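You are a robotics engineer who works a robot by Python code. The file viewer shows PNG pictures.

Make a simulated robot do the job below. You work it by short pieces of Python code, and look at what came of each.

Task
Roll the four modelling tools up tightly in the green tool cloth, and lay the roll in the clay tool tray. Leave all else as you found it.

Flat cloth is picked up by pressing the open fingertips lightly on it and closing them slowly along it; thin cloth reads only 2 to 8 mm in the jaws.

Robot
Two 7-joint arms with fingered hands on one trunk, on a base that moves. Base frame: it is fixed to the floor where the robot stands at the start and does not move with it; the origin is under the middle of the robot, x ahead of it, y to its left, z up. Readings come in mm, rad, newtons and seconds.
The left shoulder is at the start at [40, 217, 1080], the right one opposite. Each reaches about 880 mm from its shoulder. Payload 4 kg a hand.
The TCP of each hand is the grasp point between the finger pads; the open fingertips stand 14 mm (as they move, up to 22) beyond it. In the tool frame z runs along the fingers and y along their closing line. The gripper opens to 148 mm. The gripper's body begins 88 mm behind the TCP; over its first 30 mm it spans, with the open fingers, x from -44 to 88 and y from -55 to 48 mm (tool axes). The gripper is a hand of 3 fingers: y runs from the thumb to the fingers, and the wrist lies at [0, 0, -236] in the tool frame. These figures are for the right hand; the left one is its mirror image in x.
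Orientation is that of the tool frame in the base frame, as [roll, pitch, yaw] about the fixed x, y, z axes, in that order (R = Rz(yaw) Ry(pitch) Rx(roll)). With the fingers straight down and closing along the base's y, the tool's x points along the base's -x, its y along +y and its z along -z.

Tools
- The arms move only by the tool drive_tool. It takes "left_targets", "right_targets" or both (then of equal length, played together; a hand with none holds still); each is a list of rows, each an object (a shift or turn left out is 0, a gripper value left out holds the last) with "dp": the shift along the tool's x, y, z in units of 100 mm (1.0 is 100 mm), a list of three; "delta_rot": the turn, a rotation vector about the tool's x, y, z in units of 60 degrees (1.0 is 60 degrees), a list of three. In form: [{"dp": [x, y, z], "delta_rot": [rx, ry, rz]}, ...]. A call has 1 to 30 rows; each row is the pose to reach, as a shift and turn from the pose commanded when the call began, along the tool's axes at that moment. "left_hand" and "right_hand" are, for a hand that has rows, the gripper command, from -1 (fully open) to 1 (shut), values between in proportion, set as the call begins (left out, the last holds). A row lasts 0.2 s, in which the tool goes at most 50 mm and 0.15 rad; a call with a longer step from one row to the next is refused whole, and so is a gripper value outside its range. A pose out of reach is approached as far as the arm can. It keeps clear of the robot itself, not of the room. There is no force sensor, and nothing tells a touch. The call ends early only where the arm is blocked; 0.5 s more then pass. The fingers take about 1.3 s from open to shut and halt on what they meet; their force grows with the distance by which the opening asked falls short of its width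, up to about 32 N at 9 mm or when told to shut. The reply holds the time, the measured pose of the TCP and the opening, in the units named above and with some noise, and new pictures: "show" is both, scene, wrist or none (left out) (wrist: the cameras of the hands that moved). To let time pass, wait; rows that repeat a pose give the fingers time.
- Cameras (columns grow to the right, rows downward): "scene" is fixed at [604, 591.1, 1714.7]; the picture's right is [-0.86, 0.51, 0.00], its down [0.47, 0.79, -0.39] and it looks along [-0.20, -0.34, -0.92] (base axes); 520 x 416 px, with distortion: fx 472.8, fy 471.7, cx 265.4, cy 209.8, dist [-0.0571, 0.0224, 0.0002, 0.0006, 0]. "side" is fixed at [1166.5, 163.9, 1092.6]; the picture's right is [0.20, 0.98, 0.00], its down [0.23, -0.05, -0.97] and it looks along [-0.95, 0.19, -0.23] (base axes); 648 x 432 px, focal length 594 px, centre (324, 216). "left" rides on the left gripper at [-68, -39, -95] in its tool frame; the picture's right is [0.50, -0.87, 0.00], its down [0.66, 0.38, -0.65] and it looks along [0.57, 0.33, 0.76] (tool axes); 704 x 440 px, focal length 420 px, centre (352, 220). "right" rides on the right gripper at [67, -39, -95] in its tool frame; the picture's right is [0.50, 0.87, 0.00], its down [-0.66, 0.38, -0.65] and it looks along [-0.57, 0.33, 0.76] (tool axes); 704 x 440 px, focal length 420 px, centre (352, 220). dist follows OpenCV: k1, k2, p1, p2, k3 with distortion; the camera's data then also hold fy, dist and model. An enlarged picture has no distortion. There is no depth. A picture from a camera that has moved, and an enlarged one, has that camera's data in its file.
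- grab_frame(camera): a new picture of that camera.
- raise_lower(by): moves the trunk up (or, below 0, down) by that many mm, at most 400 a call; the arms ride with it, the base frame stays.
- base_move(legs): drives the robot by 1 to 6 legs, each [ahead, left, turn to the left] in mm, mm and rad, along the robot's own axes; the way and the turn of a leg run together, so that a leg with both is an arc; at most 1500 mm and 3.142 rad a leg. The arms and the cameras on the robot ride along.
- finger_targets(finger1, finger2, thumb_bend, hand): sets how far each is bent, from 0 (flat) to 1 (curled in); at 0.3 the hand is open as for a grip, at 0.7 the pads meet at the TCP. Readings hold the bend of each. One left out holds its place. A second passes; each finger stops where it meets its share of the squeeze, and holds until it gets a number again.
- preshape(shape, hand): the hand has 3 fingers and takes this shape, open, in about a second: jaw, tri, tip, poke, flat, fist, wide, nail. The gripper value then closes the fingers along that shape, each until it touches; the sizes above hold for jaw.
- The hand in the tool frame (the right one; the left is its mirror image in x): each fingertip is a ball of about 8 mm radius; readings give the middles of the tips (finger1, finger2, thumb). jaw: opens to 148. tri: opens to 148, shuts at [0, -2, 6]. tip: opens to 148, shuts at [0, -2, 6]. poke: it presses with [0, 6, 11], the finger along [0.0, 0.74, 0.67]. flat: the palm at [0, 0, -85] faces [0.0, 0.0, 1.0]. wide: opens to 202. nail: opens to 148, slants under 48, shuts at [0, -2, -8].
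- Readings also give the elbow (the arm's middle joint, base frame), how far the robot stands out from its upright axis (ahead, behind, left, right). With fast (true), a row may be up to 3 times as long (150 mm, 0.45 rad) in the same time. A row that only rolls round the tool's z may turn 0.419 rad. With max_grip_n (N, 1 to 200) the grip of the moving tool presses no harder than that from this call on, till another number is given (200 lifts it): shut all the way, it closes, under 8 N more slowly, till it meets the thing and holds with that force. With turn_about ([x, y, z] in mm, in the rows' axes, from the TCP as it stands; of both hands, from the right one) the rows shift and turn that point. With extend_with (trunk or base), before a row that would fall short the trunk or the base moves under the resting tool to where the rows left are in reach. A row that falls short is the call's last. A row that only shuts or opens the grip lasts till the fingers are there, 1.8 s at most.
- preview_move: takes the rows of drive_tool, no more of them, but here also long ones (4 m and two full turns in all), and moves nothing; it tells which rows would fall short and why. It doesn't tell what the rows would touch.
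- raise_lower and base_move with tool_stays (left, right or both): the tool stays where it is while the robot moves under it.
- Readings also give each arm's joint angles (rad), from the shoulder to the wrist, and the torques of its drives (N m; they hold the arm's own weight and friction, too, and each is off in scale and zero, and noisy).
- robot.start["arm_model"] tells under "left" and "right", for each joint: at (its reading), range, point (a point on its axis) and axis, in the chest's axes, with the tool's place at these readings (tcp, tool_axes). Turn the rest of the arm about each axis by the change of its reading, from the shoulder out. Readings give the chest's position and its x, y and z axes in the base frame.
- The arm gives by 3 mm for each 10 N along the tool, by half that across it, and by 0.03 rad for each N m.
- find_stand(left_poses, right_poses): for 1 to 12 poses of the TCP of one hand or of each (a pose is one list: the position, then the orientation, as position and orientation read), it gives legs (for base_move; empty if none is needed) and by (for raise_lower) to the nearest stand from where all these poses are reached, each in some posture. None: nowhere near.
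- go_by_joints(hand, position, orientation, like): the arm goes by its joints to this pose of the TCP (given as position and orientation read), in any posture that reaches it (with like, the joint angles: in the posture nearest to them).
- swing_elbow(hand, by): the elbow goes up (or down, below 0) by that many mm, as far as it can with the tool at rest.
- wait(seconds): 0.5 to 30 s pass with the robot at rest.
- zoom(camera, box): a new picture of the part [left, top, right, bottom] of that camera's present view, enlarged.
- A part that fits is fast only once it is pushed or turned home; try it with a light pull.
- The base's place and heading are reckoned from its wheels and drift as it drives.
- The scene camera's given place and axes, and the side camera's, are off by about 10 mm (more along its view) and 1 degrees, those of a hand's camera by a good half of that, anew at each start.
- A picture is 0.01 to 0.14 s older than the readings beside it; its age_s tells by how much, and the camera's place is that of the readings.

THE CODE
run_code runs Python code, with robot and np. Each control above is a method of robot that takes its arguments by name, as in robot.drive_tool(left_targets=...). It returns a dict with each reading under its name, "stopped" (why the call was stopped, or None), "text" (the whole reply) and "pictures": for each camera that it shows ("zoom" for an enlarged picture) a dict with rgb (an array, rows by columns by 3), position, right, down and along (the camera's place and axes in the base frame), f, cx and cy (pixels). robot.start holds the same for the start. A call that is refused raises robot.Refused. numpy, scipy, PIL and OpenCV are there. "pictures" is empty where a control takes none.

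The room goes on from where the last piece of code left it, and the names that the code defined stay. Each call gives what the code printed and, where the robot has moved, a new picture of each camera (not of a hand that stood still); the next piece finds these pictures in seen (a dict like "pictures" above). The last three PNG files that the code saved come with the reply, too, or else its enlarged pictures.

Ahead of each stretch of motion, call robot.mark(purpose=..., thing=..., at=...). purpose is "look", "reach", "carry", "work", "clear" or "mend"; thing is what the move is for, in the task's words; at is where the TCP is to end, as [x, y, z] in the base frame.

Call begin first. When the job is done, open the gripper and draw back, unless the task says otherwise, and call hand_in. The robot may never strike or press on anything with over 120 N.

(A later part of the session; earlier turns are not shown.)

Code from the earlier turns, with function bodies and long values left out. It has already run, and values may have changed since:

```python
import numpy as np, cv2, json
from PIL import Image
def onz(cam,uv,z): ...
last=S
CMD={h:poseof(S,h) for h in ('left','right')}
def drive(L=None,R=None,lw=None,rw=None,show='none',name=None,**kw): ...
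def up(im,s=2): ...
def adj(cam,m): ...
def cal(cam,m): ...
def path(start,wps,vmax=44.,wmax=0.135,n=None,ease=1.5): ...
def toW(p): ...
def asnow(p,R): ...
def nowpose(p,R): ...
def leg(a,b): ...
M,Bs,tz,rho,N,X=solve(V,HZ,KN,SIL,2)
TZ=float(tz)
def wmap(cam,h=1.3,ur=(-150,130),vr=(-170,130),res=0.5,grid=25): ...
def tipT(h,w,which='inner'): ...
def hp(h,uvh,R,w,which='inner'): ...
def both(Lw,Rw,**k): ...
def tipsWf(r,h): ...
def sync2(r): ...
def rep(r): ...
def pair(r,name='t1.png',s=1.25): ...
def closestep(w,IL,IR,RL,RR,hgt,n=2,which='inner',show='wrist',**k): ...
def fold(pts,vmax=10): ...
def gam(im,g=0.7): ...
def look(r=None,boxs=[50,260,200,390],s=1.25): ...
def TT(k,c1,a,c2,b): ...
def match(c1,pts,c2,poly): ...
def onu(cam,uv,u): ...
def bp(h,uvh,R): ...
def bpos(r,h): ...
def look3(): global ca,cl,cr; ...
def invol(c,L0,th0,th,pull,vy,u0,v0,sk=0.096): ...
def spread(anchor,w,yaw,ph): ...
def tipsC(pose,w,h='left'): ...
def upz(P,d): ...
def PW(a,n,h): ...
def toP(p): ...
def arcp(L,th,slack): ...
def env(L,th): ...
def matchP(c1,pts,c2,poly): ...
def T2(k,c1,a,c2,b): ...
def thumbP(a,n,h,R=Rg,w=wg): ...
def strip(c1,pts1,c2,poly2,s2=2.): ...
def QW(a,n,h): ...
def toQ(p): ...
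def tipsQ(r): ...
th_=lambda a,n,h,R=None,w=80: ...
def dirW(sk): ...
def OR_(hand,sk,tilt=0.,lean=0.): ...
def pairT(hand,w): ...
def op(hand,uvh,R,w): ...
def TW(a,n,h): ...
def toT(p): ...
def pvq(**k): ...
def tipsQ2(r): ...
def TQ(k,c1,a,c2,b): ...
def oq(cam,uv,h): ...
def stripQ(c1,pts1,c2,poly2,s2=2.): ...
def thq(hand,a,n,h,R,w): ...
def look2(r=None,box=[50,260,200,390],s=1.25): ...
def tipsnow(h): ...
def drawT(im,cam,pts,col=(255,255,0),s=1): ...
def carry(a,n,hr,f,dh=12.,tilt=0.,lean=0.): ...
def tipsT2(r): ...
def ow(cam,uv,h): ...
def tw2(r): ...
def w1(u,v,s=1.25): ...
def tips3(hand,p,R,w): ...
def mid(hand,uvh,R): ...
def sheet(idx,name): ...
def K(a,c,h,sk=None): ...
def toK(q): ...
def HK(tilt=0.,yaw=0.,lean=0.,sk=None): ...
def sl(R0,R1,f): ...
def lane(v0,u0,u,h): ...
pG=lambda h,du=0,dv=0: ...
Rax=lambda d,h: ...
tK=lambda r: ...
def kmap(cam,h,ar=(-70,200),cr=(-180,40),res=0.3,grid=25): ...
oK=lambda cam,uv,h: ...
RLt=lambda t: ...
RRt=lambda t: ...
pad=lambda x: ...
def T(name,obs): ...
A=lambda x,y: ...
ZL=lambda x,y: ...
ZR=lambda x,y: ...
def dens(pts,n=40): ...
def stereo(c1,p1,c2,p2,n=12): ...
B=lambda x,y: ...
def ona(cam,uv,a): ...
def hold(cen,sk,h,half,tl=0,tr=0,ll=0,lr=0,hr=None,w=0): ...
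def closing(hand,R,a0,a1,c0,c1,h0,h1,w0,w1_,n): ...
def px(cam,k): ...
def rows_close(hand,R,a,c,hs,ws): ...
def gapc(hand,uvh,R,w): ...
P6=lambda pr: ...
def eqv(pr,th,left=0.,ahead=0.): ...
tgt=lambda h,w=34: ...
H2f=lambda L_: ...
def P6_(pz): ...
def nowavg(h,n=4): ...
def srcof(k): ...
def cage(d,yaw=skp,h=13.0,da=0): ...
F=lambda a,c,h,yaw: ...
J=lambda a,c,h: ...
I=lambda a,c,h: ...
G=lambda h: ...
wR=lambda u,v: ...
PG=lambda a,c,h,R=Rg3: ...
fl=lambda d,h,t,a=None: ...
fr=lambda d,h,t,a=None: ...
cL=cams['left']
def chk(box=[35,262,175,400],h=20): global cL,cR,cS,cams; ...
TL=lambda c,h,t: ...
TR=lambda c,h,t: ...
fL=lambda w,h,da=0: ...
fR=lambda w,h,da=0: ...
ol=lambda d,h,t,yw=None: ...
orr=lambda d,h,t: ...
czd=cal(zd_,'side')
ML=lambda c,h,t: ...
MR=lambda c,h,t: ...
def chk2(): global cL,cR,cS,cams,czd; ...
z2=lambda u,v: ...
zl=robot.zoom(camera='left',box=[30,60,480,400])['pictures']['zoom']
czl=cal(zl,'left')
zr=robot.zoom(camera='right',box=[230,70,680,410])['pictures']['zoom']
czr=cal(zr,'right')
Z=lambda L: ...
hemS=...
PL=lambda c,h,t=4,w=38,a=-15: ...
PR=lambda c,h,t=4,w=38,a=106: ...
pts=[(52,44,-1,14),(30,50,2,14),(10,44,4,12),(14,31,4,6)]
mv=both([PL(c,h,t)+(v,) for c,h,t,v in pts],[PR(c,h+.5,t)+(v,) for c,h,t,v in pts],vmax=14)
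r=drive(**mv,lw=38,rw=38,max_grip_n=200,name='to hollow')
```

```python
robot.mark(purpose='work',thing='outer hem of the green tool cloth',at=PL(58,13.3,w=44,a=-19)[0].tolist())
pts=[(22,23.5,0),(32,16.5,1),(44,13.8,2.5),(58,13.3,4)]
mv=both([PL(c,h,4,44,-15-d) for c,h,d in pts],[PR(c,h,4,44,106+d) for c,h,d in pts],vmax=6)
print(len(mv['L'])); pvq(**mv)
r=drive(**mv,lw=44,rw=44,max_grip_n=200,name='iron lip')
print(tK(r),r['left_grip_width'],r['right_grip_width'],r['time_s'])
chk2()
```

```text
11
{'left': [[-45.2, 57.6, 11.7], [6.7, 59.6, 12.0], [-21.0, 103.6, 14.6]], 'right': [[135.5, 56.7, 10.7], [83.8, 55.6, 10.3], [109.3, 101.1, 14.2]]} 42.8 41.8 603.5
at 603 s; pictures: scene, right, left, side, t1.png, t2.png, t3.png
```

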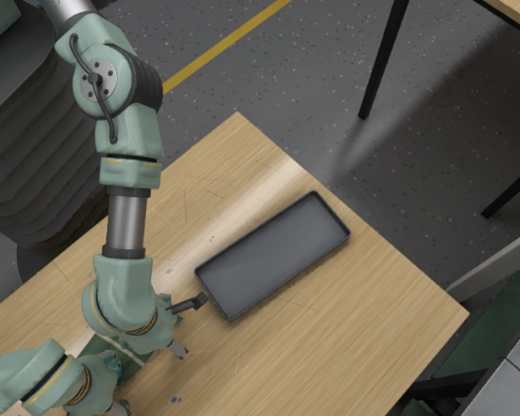

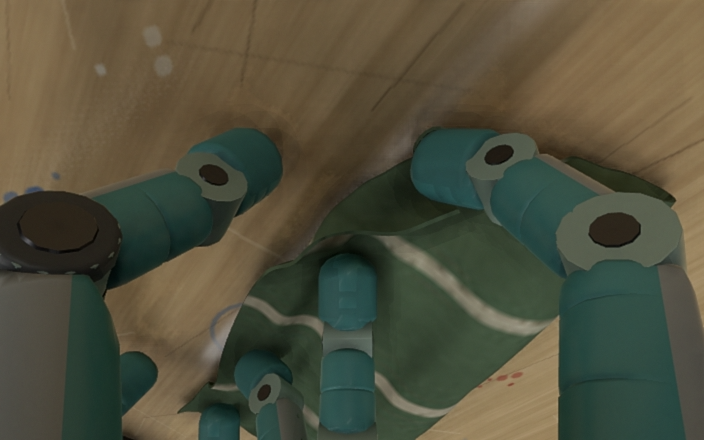

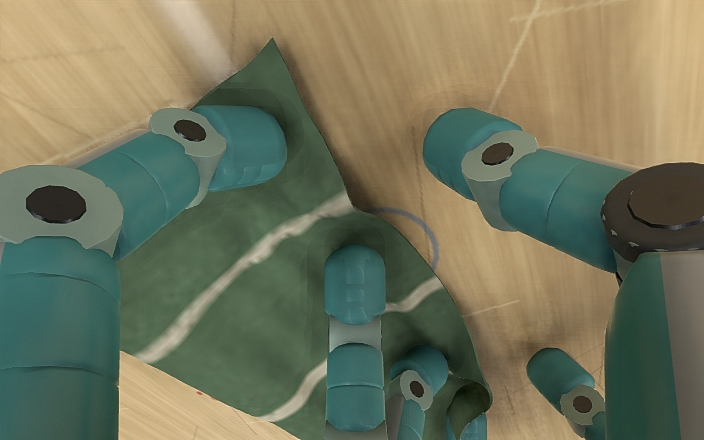

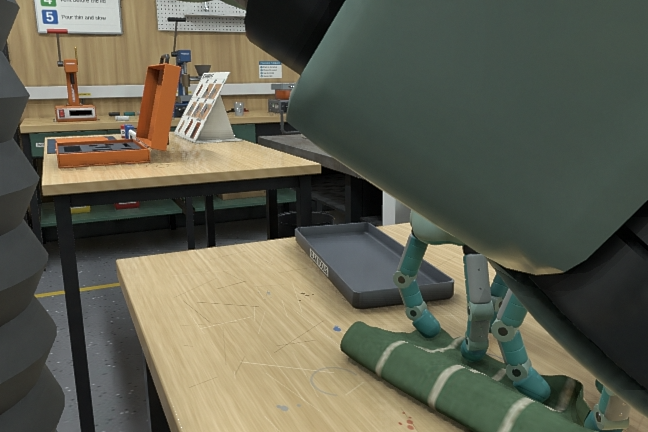

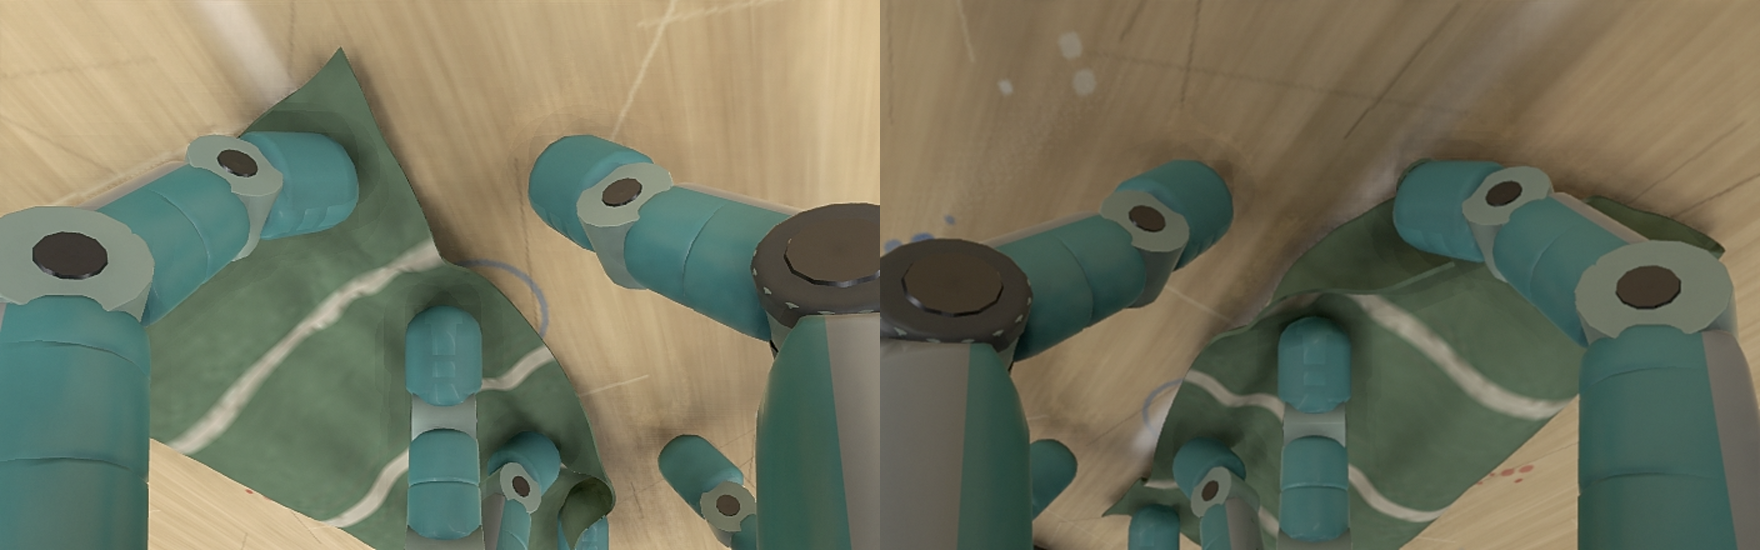

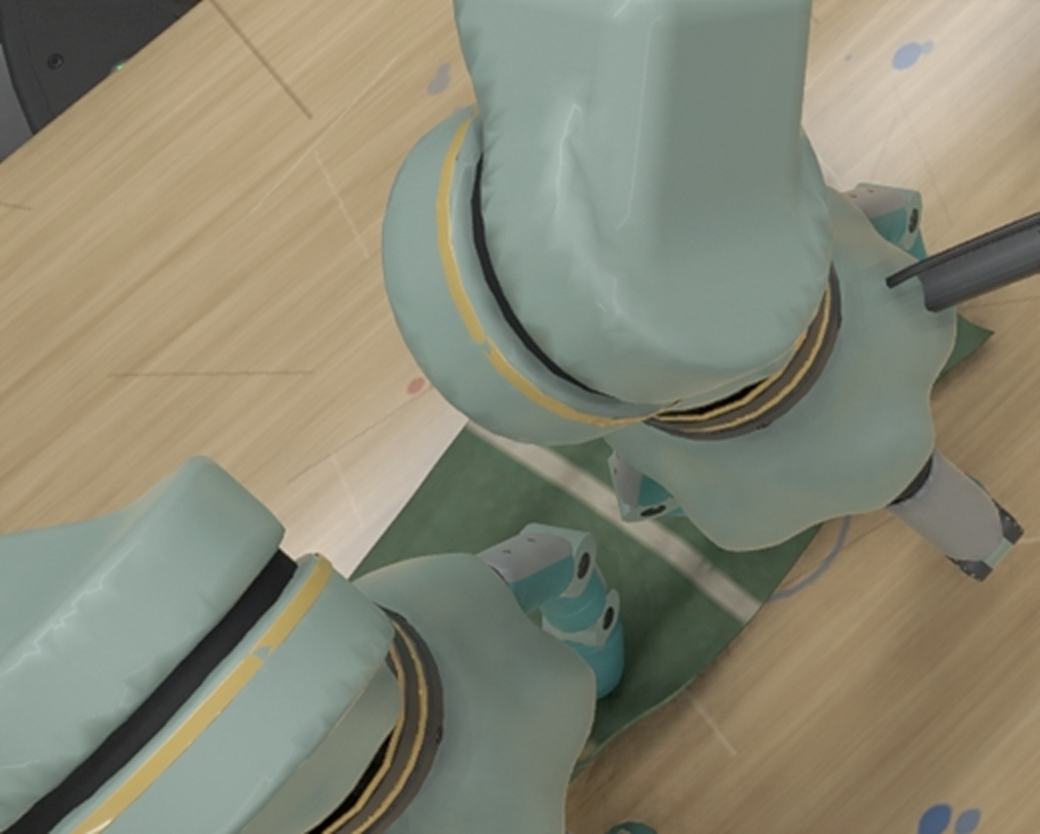

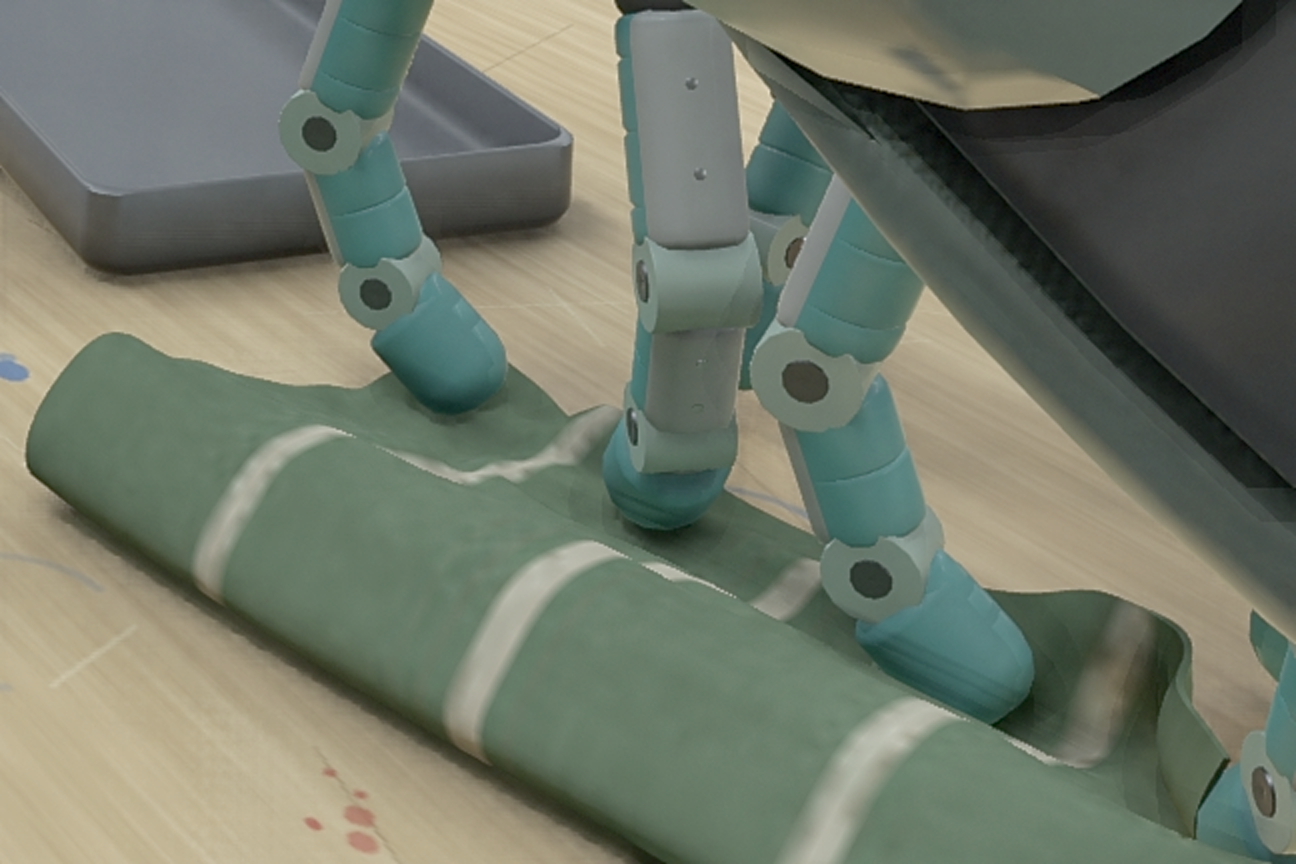

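```python
zl=robot.zoom(camera='left',box=[340,290,580,440])['pictures']['zoom']; czl=cal(zl,'left')
zr=robot.zoom(camera='right',box=[220,80,700,380])['pictures']['zoom']; czr=cal(zr,'right')
zs=robot.zoom(camera='side',box=[480,320,648,432])['pictures']['zoom']; czs=cal(zs,'side')
Image.fromarray(up(gam(zl['rgb'],.6),2)).save('t1.png')
Image.fromarray(up(gam(zr['rgb'],.5),2)).save('t2.png')
Image.fromarray(up(gam(zs['rgb'],.6),2)).save('t3.png')
print([oK(czd,z2(*uv),5) for uv in [(45,490),(215,598),(480,757),(660,860)]])
print('hem',[oK(cL,w1(*uv),6) for uv in [(342,48),(400,160),(440,258),(500,290),(550,347),(590,420),(610,480)]])
```

```text
[[-53.8, -33.4, 5.0], [-4.6, -29.0, 5.0], [56.5, -21.7, 5.0], [90.5, -16.6, 5.0]]
hem [[-67.2, 78.6, 6.0], [-42.1, 76.1, 6.0], [-14.2, 70.8, 6.0], [3.4, 79.4, 6.0], [31.3, 83.0, 6.0], [72.6, 81.8, 6.0], [114.7, 76.2, 6.0]]
at 603 s; pictures: t1.png, t2.png, t3.png
```

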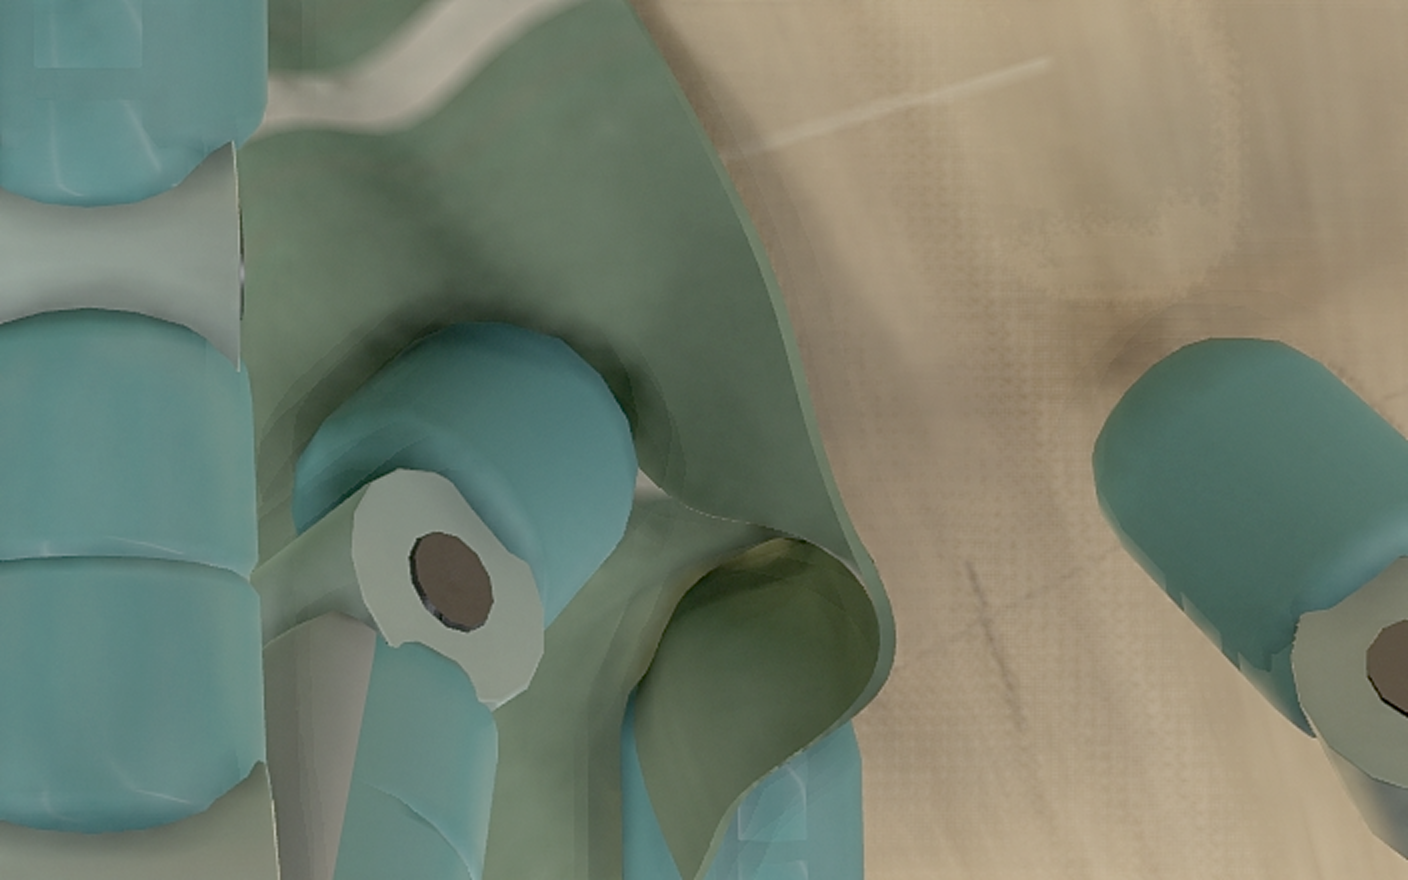

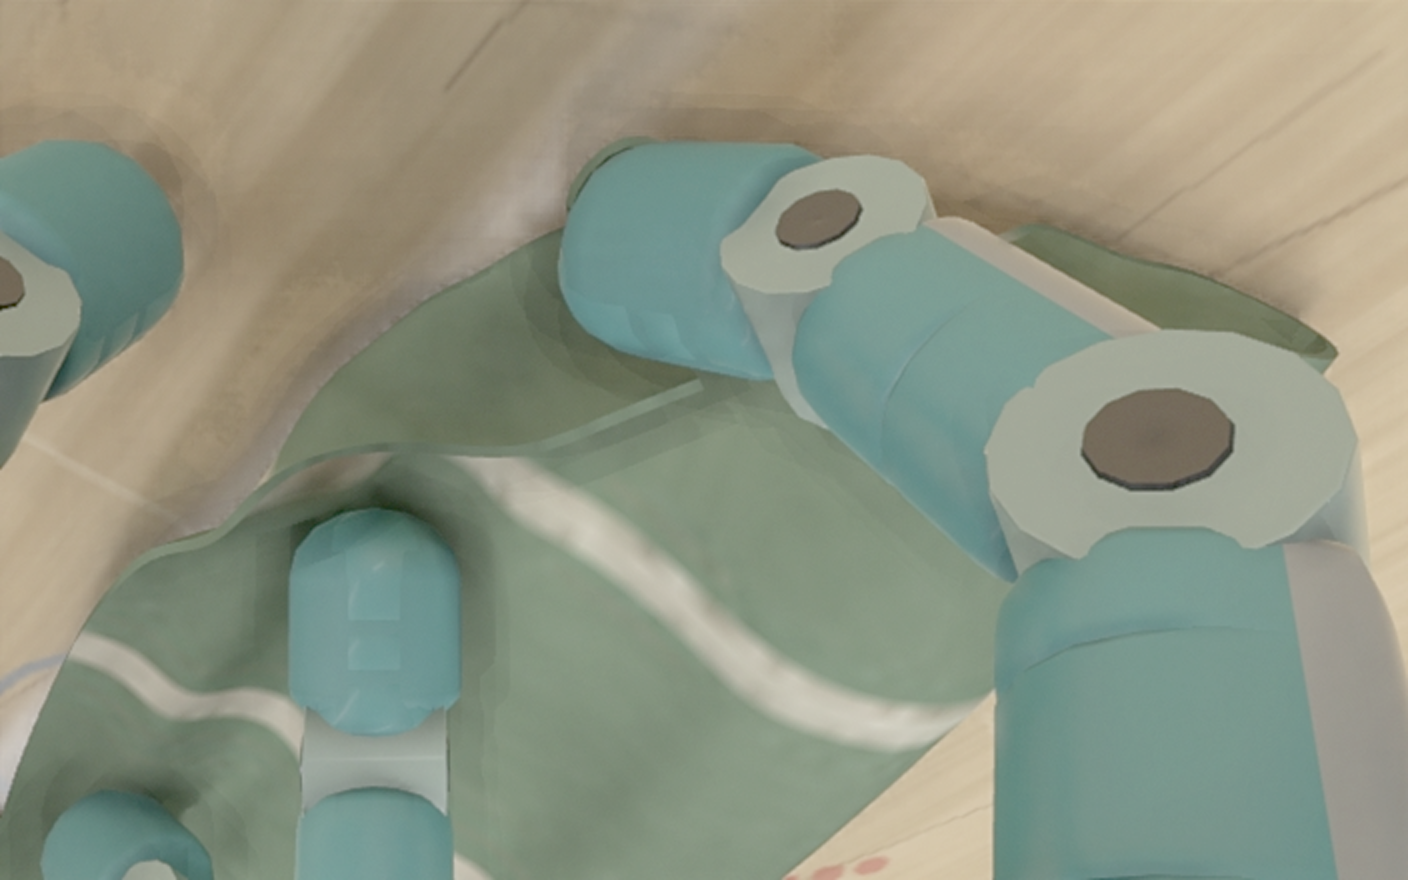

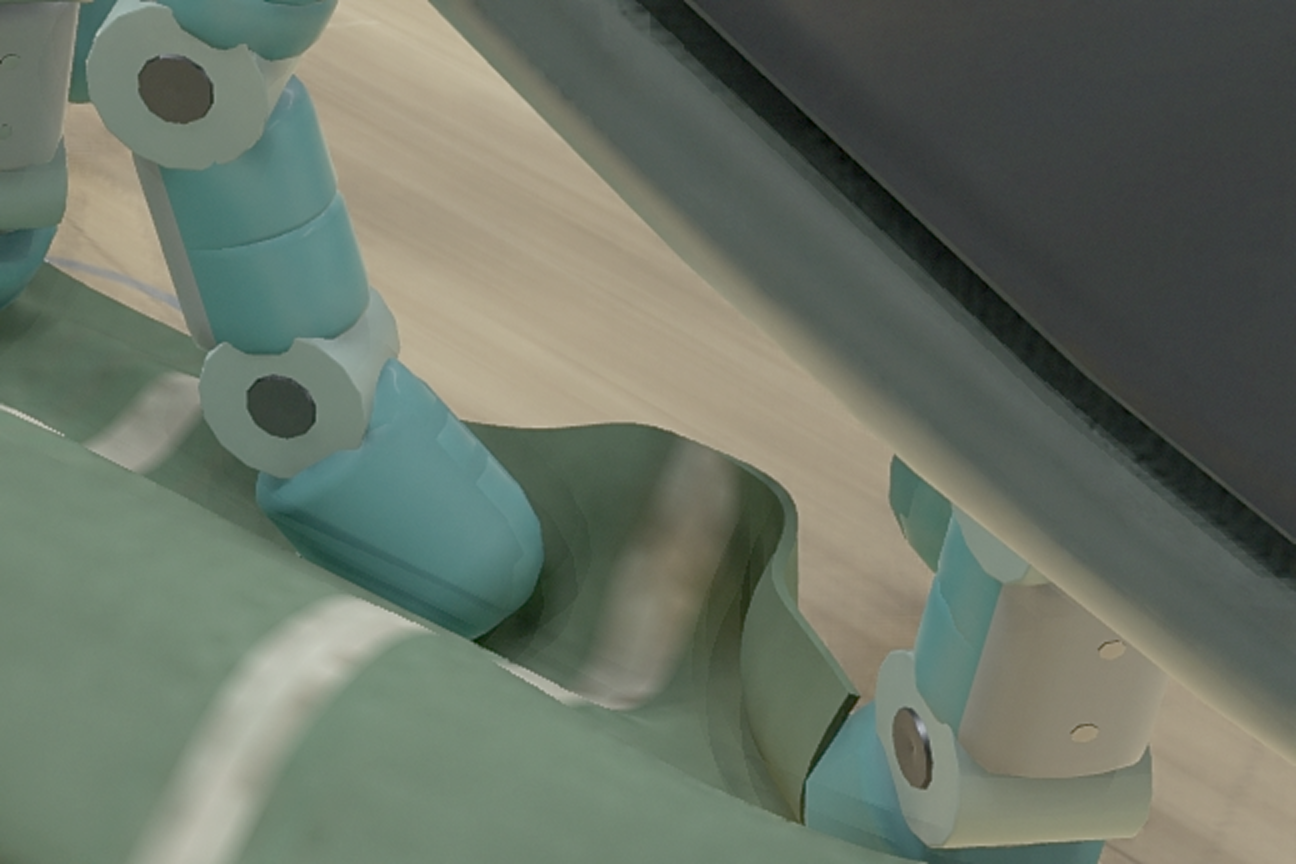

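```python
IR=lambda a,c,h,w=44: hp('right',K(a,c,h),HK(4,1,0),w,'inner')
print(toK(toW(CMD['right'][0]+CMD['right'][1].apply(tipT('right',44,'inner')))))
robot.mark(purpose='work',thing='corner of the green tool cloth',at=IR(146,80,17)[0].tolist())
mv=dict(R=path(CMD['right'],[IR(87,55,18)+(4,),IR(103,50,18.5),IR(120,54,18),IR(135,66,17),IR(146,80,17)],vmax=8))
print(len(mv['R'])); pvq(**mv)
r=drive(**mv,name='dog ear')
print(tK(r),r['left_grip_width'],r['right_grip_width'],r['time_s'])
chk2()
```

```text
[84.  57.5 13.3]
13
{'left': [[-45.2, 57.8, 11.6], [6.7, 59.8, 11.9], [-21.1, 103.8, 14.5]], 'right': [[198.4, 80.9, 17.2], [145.9, 80.0, 16.3], [171.4, 125.5, 20.2]]} 42.8 41.8 606.4
at 606 s; pictures: scene, right, side, t1.png, t2.png, t3.png
```

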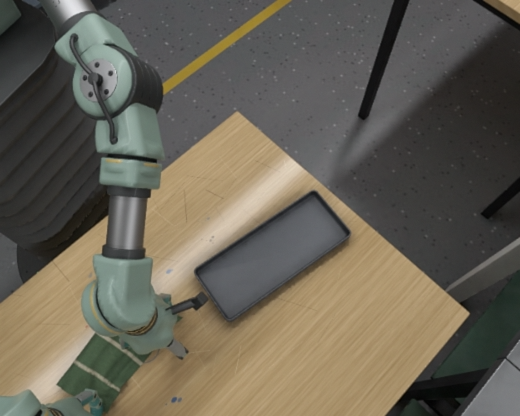

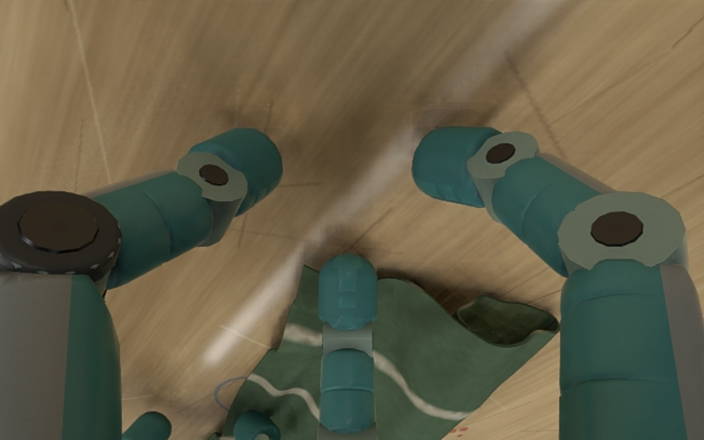

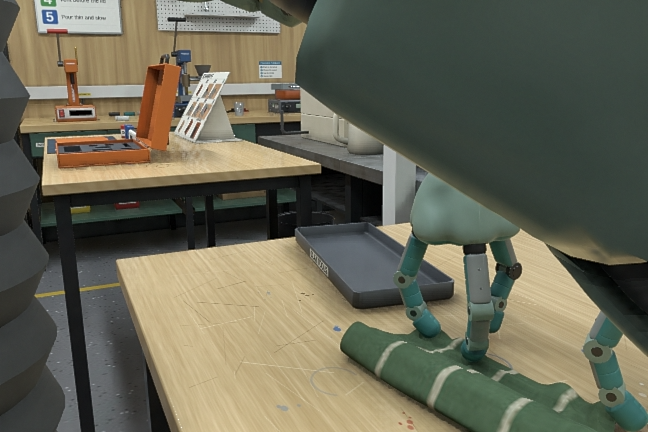

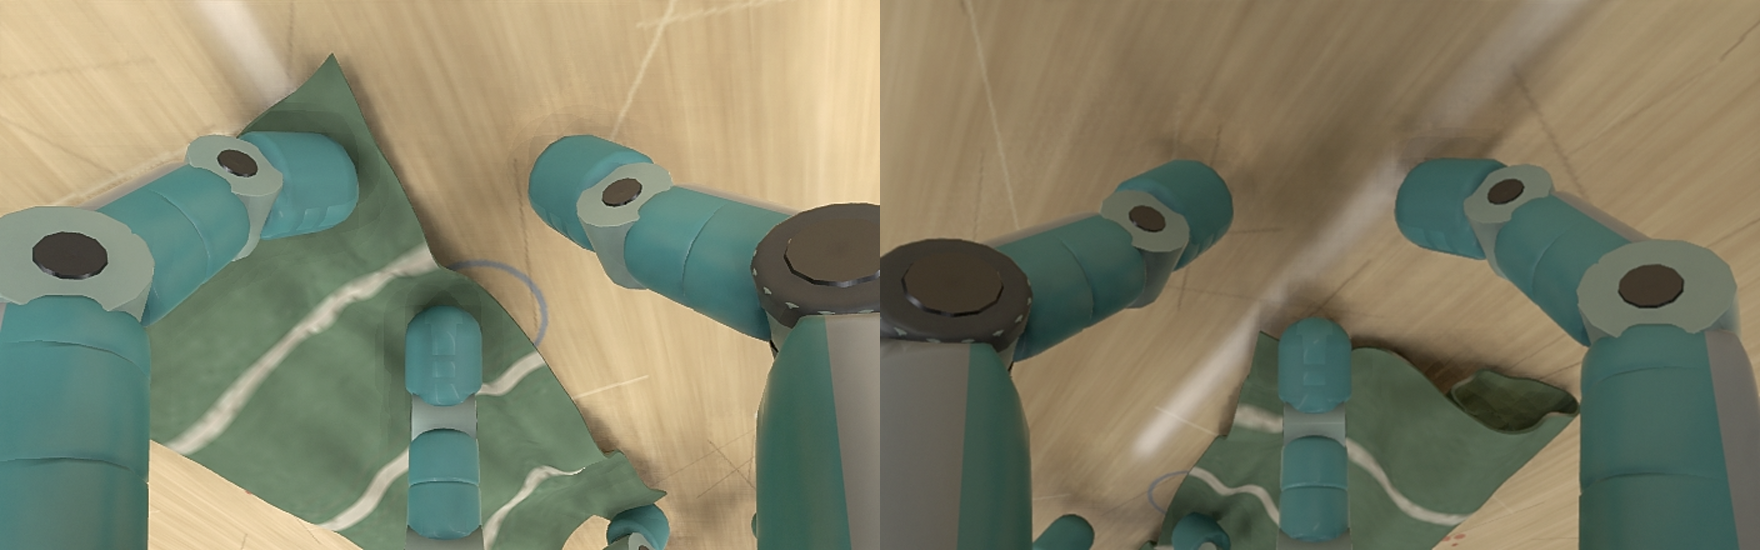

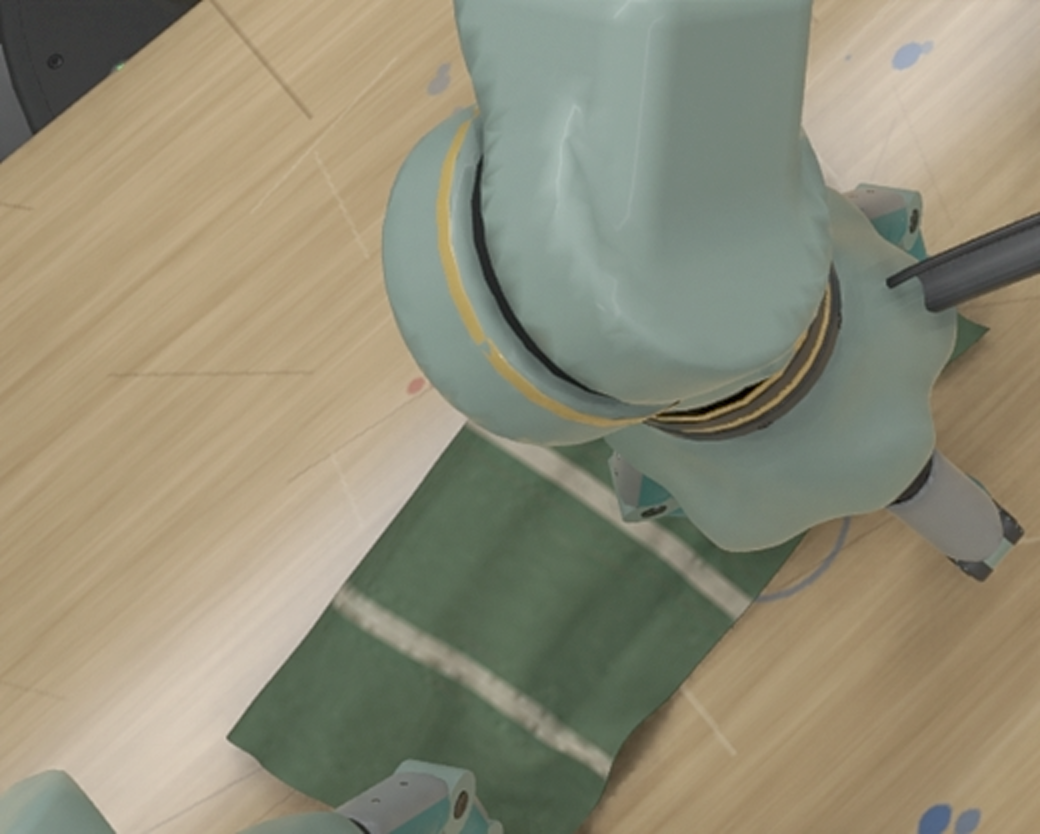

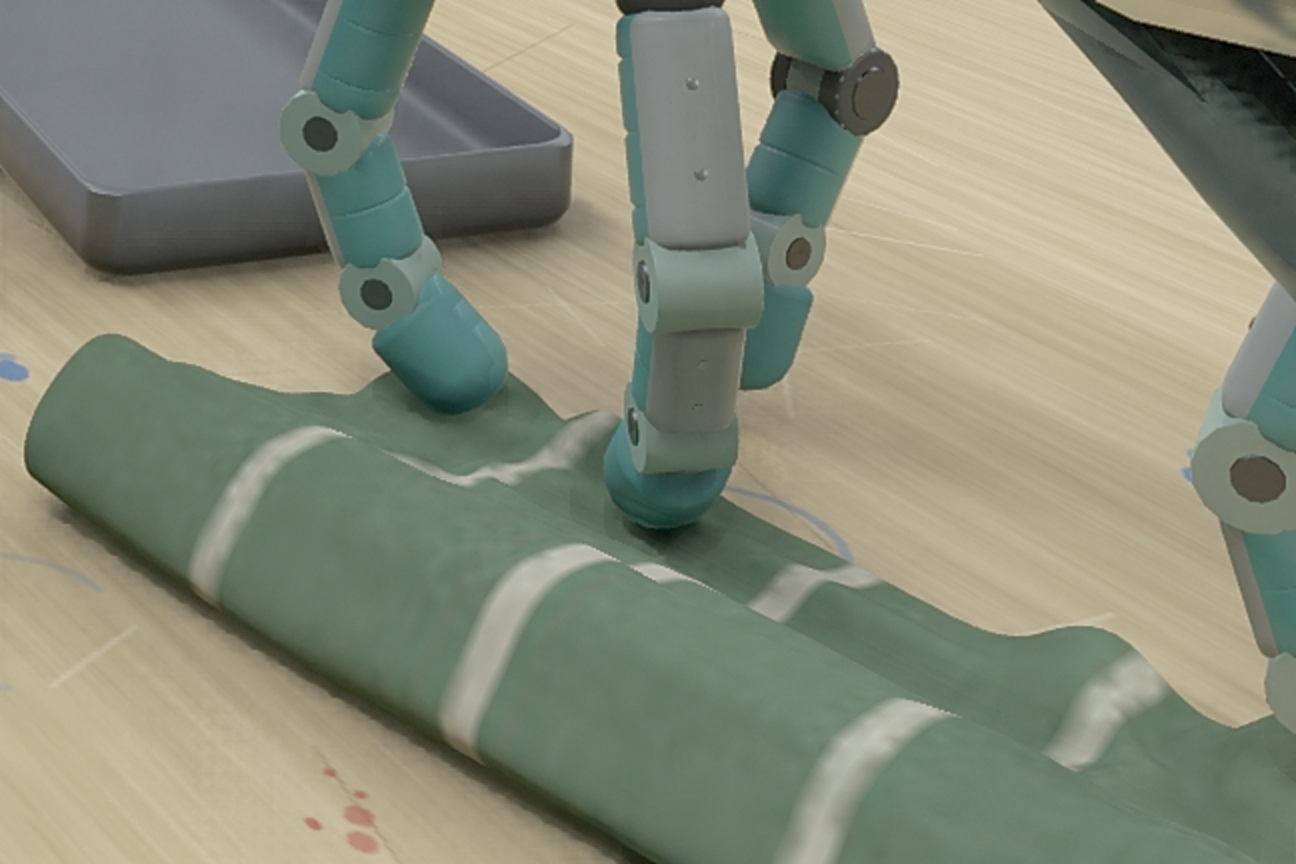

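```python
zr=robot.zoom(camera='right',box=[420,260,580,380])['pictures']['zoom']; czr=cal(zr,'right')
Image.fromarray(up(gam(zr['rgb'],.45),2)).save('t1.png')
zs=robot.zoom(camera='scene',box=[35,300,175,416])['pictures']['zoom']; czs=cal(zs,'scene')
Image.fromarray(np.hstack([kmap(czs,15,(-70,200),(-70,110),0.3)])).save('t2.png')
s0=robot.start['pictures']['scene']
Image.fromarray(up(s0['rgb'],2)).save('t3.png')
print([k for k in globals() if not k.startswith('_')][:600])
```

```text
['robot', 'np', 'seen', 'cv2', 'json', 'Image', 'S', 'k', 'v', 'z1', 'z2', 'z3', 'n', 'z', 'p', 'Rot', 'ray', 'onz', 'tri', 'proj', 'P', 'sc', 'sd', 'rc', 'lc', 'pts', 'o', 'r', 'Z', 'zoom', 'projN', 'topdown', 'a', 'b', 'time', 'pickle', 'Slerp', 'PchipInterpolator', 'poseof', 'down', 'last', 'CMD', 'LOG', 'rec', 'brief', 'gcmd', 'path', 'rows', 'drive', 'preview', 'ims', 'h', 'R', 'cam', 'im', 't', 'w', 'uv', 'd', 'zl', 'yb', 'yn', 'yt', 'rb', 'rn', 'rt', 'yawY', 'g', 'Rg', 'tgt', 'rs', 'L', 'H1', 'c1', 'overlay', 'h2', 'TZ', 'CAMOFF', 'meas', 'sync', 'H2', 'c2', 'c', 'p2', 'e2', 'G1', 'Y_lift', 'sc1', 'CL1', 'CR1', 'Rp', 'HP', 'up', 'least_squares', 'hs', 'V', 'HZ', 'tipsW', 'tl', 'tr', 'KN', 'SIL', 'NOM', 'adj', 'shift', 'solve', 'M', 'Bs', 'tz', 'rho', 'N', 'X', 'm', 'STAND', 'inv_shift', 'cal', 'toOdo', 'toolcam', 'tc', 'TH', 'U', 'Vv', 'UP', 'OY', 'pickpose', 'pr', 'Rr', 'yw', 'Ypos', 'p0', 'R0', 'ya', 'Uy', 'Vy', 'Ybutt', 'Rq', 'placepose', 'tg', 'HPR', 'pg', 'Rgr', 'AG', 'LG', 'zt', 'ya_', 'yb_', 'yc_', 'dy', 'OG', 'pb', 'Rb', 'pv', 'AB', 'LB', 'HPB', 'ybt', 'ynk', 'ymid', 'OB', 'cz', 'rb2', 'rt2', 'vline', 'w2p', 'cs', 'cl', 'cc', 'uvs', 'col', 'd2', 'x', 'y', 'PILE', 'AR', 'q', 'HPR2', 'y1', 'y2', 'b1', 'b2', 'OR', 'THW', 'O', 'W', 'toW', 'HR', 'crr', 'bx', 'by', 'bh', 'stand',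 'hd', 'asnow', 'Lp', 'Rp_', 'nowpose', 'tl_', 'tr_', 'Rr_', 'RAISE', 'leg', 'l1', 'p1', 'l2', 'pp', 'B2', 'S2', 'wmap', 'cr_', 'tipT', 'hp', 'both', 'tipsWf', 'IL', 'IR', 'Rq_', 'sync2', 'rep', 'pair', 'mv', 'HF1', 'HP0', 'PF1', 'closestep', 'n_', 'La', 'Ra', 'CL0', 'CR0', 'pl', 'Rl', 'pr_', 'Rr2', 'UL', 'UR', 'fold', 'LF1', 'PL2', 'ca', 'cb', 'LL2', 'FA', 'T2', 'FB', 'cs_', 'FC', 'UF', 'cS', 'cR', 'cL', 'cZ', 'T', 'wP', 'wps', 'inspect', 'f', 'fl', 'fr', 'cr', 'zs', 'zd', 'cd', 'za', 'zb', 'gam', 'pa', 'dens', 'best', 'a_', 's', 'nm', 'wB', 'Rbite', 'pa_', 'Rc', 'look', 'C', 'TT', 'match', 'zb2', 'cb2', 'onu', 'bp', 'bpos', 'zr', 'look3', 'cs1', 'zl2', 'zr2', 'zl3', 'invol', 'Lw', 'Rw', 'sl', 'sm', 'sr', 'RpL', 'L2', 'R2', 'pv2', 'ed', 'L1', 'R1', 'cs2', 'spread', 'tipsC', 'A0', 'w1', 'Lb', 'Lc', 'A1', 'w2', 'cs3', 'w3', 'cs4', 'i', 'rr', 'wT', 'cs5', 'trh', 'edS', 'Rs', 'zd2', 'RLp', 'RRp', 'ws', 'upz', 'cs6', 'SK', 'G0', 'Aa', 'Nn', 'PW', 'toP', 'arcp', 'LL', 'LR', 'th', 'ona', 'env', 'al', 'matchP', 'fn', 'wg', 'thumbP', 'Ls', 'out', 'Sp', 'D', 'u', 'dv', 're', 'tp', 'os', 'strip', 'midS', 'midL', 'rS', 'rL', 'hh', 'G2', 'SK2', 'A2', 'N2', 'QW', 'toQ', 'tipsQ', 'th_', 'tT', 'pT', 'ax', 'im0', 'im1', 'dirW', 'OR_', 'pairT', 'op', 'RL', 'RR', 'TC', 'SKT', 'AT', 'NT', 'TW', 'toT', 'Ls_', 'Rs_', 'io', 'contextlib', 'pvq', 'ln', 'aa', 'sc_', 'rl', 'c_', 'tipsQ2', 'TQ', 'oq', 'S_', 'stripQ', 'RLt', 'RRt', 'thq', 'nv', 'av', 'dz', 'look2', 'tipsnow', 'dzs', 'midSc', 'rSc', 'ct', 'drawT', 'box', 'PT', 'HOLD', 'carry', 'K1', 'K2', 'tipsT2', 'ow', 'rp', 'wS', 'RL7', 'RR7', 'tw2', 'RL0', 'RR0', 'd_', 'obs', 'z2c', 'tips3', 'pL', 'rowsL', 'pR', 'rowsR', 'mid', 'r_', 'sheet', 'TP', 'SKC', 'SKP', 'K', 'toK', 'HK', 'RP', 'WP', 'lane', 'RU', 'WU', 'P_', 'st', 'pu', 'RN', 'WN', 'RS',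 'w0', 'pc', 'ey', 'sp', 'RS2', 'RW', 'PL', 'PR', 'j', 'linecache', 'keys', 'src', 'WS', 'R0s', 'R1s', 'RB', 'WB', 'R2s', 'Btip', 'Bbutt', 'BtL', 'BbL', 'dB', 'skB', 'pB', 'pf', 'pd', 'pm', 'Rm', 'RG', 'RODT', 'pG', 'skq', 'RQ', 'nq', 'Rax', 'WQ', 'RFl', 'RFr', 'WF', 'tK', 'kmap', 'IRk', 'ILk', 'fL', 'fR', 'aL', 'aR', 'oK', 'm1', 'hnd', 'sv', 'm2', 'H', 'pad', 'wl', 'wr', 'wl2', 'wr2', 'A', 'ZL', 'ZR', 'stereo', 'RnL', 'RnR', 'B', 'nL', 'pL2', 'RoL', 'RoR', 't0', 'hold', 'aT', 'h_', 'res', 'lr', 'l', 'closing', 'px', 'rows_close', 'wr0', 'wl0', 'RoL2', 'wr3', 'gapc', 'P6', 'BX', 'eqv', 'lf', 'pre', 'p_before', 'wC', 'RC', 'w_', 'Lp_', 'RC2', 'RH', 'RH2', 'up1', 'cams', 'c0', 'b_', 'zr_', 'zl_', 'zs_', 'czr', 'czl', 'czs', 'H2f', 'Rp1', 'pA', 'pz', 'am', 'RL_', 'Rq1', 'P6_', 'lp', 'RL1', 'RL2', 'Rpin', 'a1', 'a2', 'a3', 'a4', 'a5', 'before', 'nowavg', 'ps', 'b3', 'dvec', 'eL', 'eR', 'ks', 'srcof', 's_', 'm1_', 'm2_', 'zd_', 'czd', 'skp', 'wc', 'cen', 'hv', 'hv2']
at 606 s; pictures: t1.png, t2.png, t3.png
```

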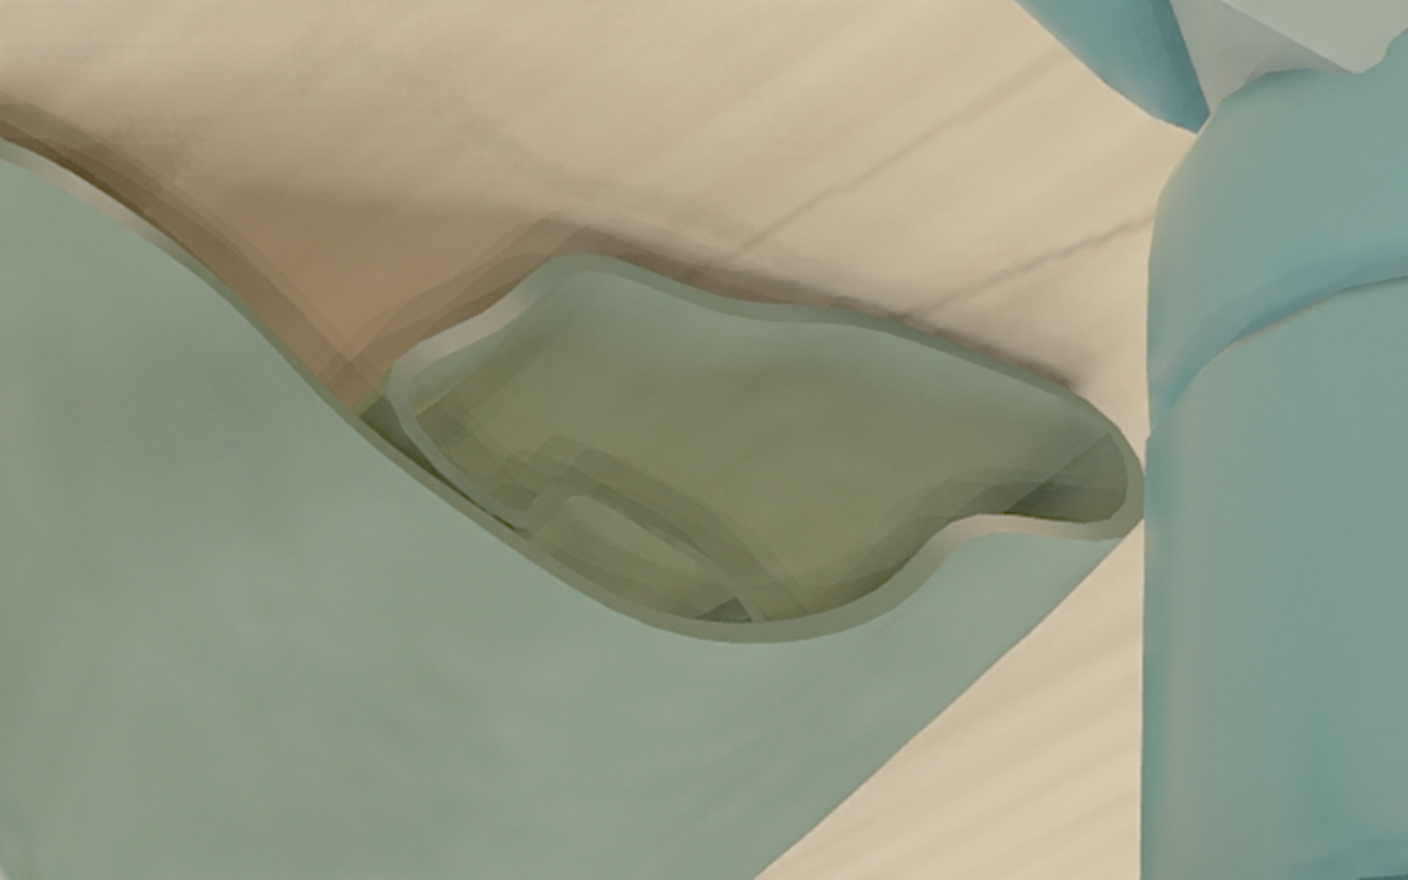

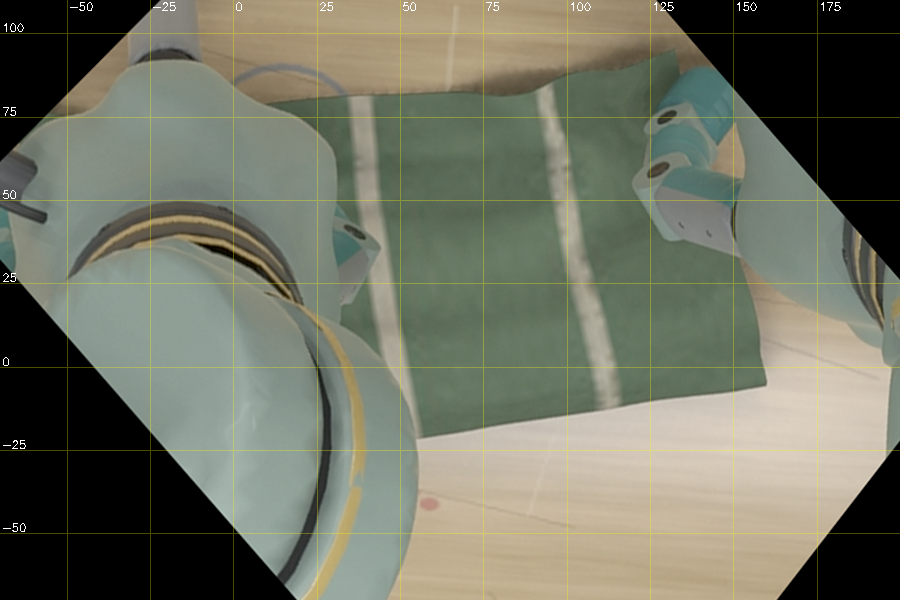

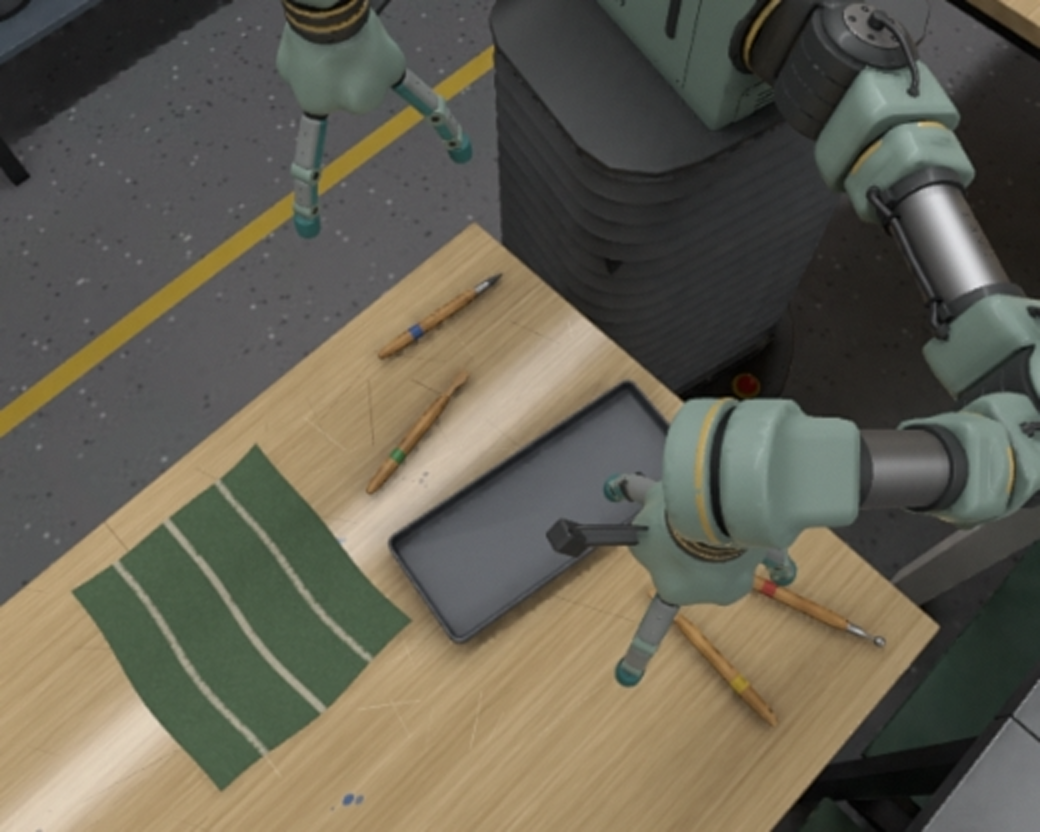

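```python
c0_=adj(s0,M['scene'])
cn=[onz(c0_,z2(*uv),TZ+1) for uv in [(256,445),(74,593),(222,789),(410,622)]]
print([round(float(np.linalg.norm(np.array(cn[i])[:2]-np.array(cn[(i+1)%4])[:2])),1) for i in range(4)])
SKC=12.3
print(tK(last))
print('front sil',[oK(czd,z2(*uv),5) for uv in [(42,488),(210,602),(478,760),(655,860)]])
sec=[(740,595),(660,530),(570,492),(525,522),(440,460),(395,385),(450,335),(520,300),(580,260),(740,312),(880,322),(1060,388),(1135,480),(1110,530),(980,520),(900,590),(760,635),(600,580),(400,445),(200,270),(0,145)]
print([oK(czr,z2(*uv),1.5) for uv in sec[8:12]])
for a in (153,157):
    print(a,[ona(czr,z2(*uv),a)[1:].tolist() for uv in sec])
Image.fromarray(np.vstack([kmap(czs,8,(-70,200),(-70,110),0.3)])).save('t2.png')
```

```text
[216.5, 235.3, 214.2, 238.5]
{'left': [[-37.3, 63.2, 11.6], [14.4, 58.4, 11.9], [-7.4, 105.7, 14.5]], 'right': [[207.3, 54.3, 17.2], [155.1, 60.2, 16.3], [186.3, 102.0, 20.2]]}
front sil [[-58.7, -26.1, 5.0], [-7.9, -29.7, 5.0], [53.6, -29.7, 5.0], [87.2, -28.8, 5.0]]
[[153.2, -0.5, 1.5], [153.7, -10.7, 1.5], [156.4, -18.0, 1.5], [156.5, -30.3, 1.5]]
153 [[-5.7, 21.5], [-1.5, 19.0], [3.8, 18.5], [7.1, 21.5], [11.6, 19.3], [13.6, 15.3], [9.4, 10.4], [4.2, 6.0], [-0.7, 1.2], [-11.4, 0.7], [-22.1, -2.7], [-34.9, -2.7], [-38.1, 2.8], [-34.4, 7.5], [-24.5, 10.3], [-16.9, 17.4], [-6.3, 23.7], [3.1, 23.6], [14.0, 19.2], [24.6, 12.1], [36.0, 8.2]]
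157 [[-1.7, 25.3], [2.3, 22.9], [7.4, 22.5], [10.6, 25.3], [14.9, 23.3], [16.8, 19.4], [12.8, 14.7], [7.8, 10.5], [3.1, 5.9], [-7.2, 5.4], [-17.4, 2.1], [-29.7, 2.1], [-32.8, 7.4], [-29.3, 11.9], [-19.8, 14.6], [-12.5, 21.4], [-2.3, 27.4], [6.8, 27.4], [17.2, 23.2], [27.4, 16.3], [38.3, 12.6]]
at 606 s; pictures: t2.png
```

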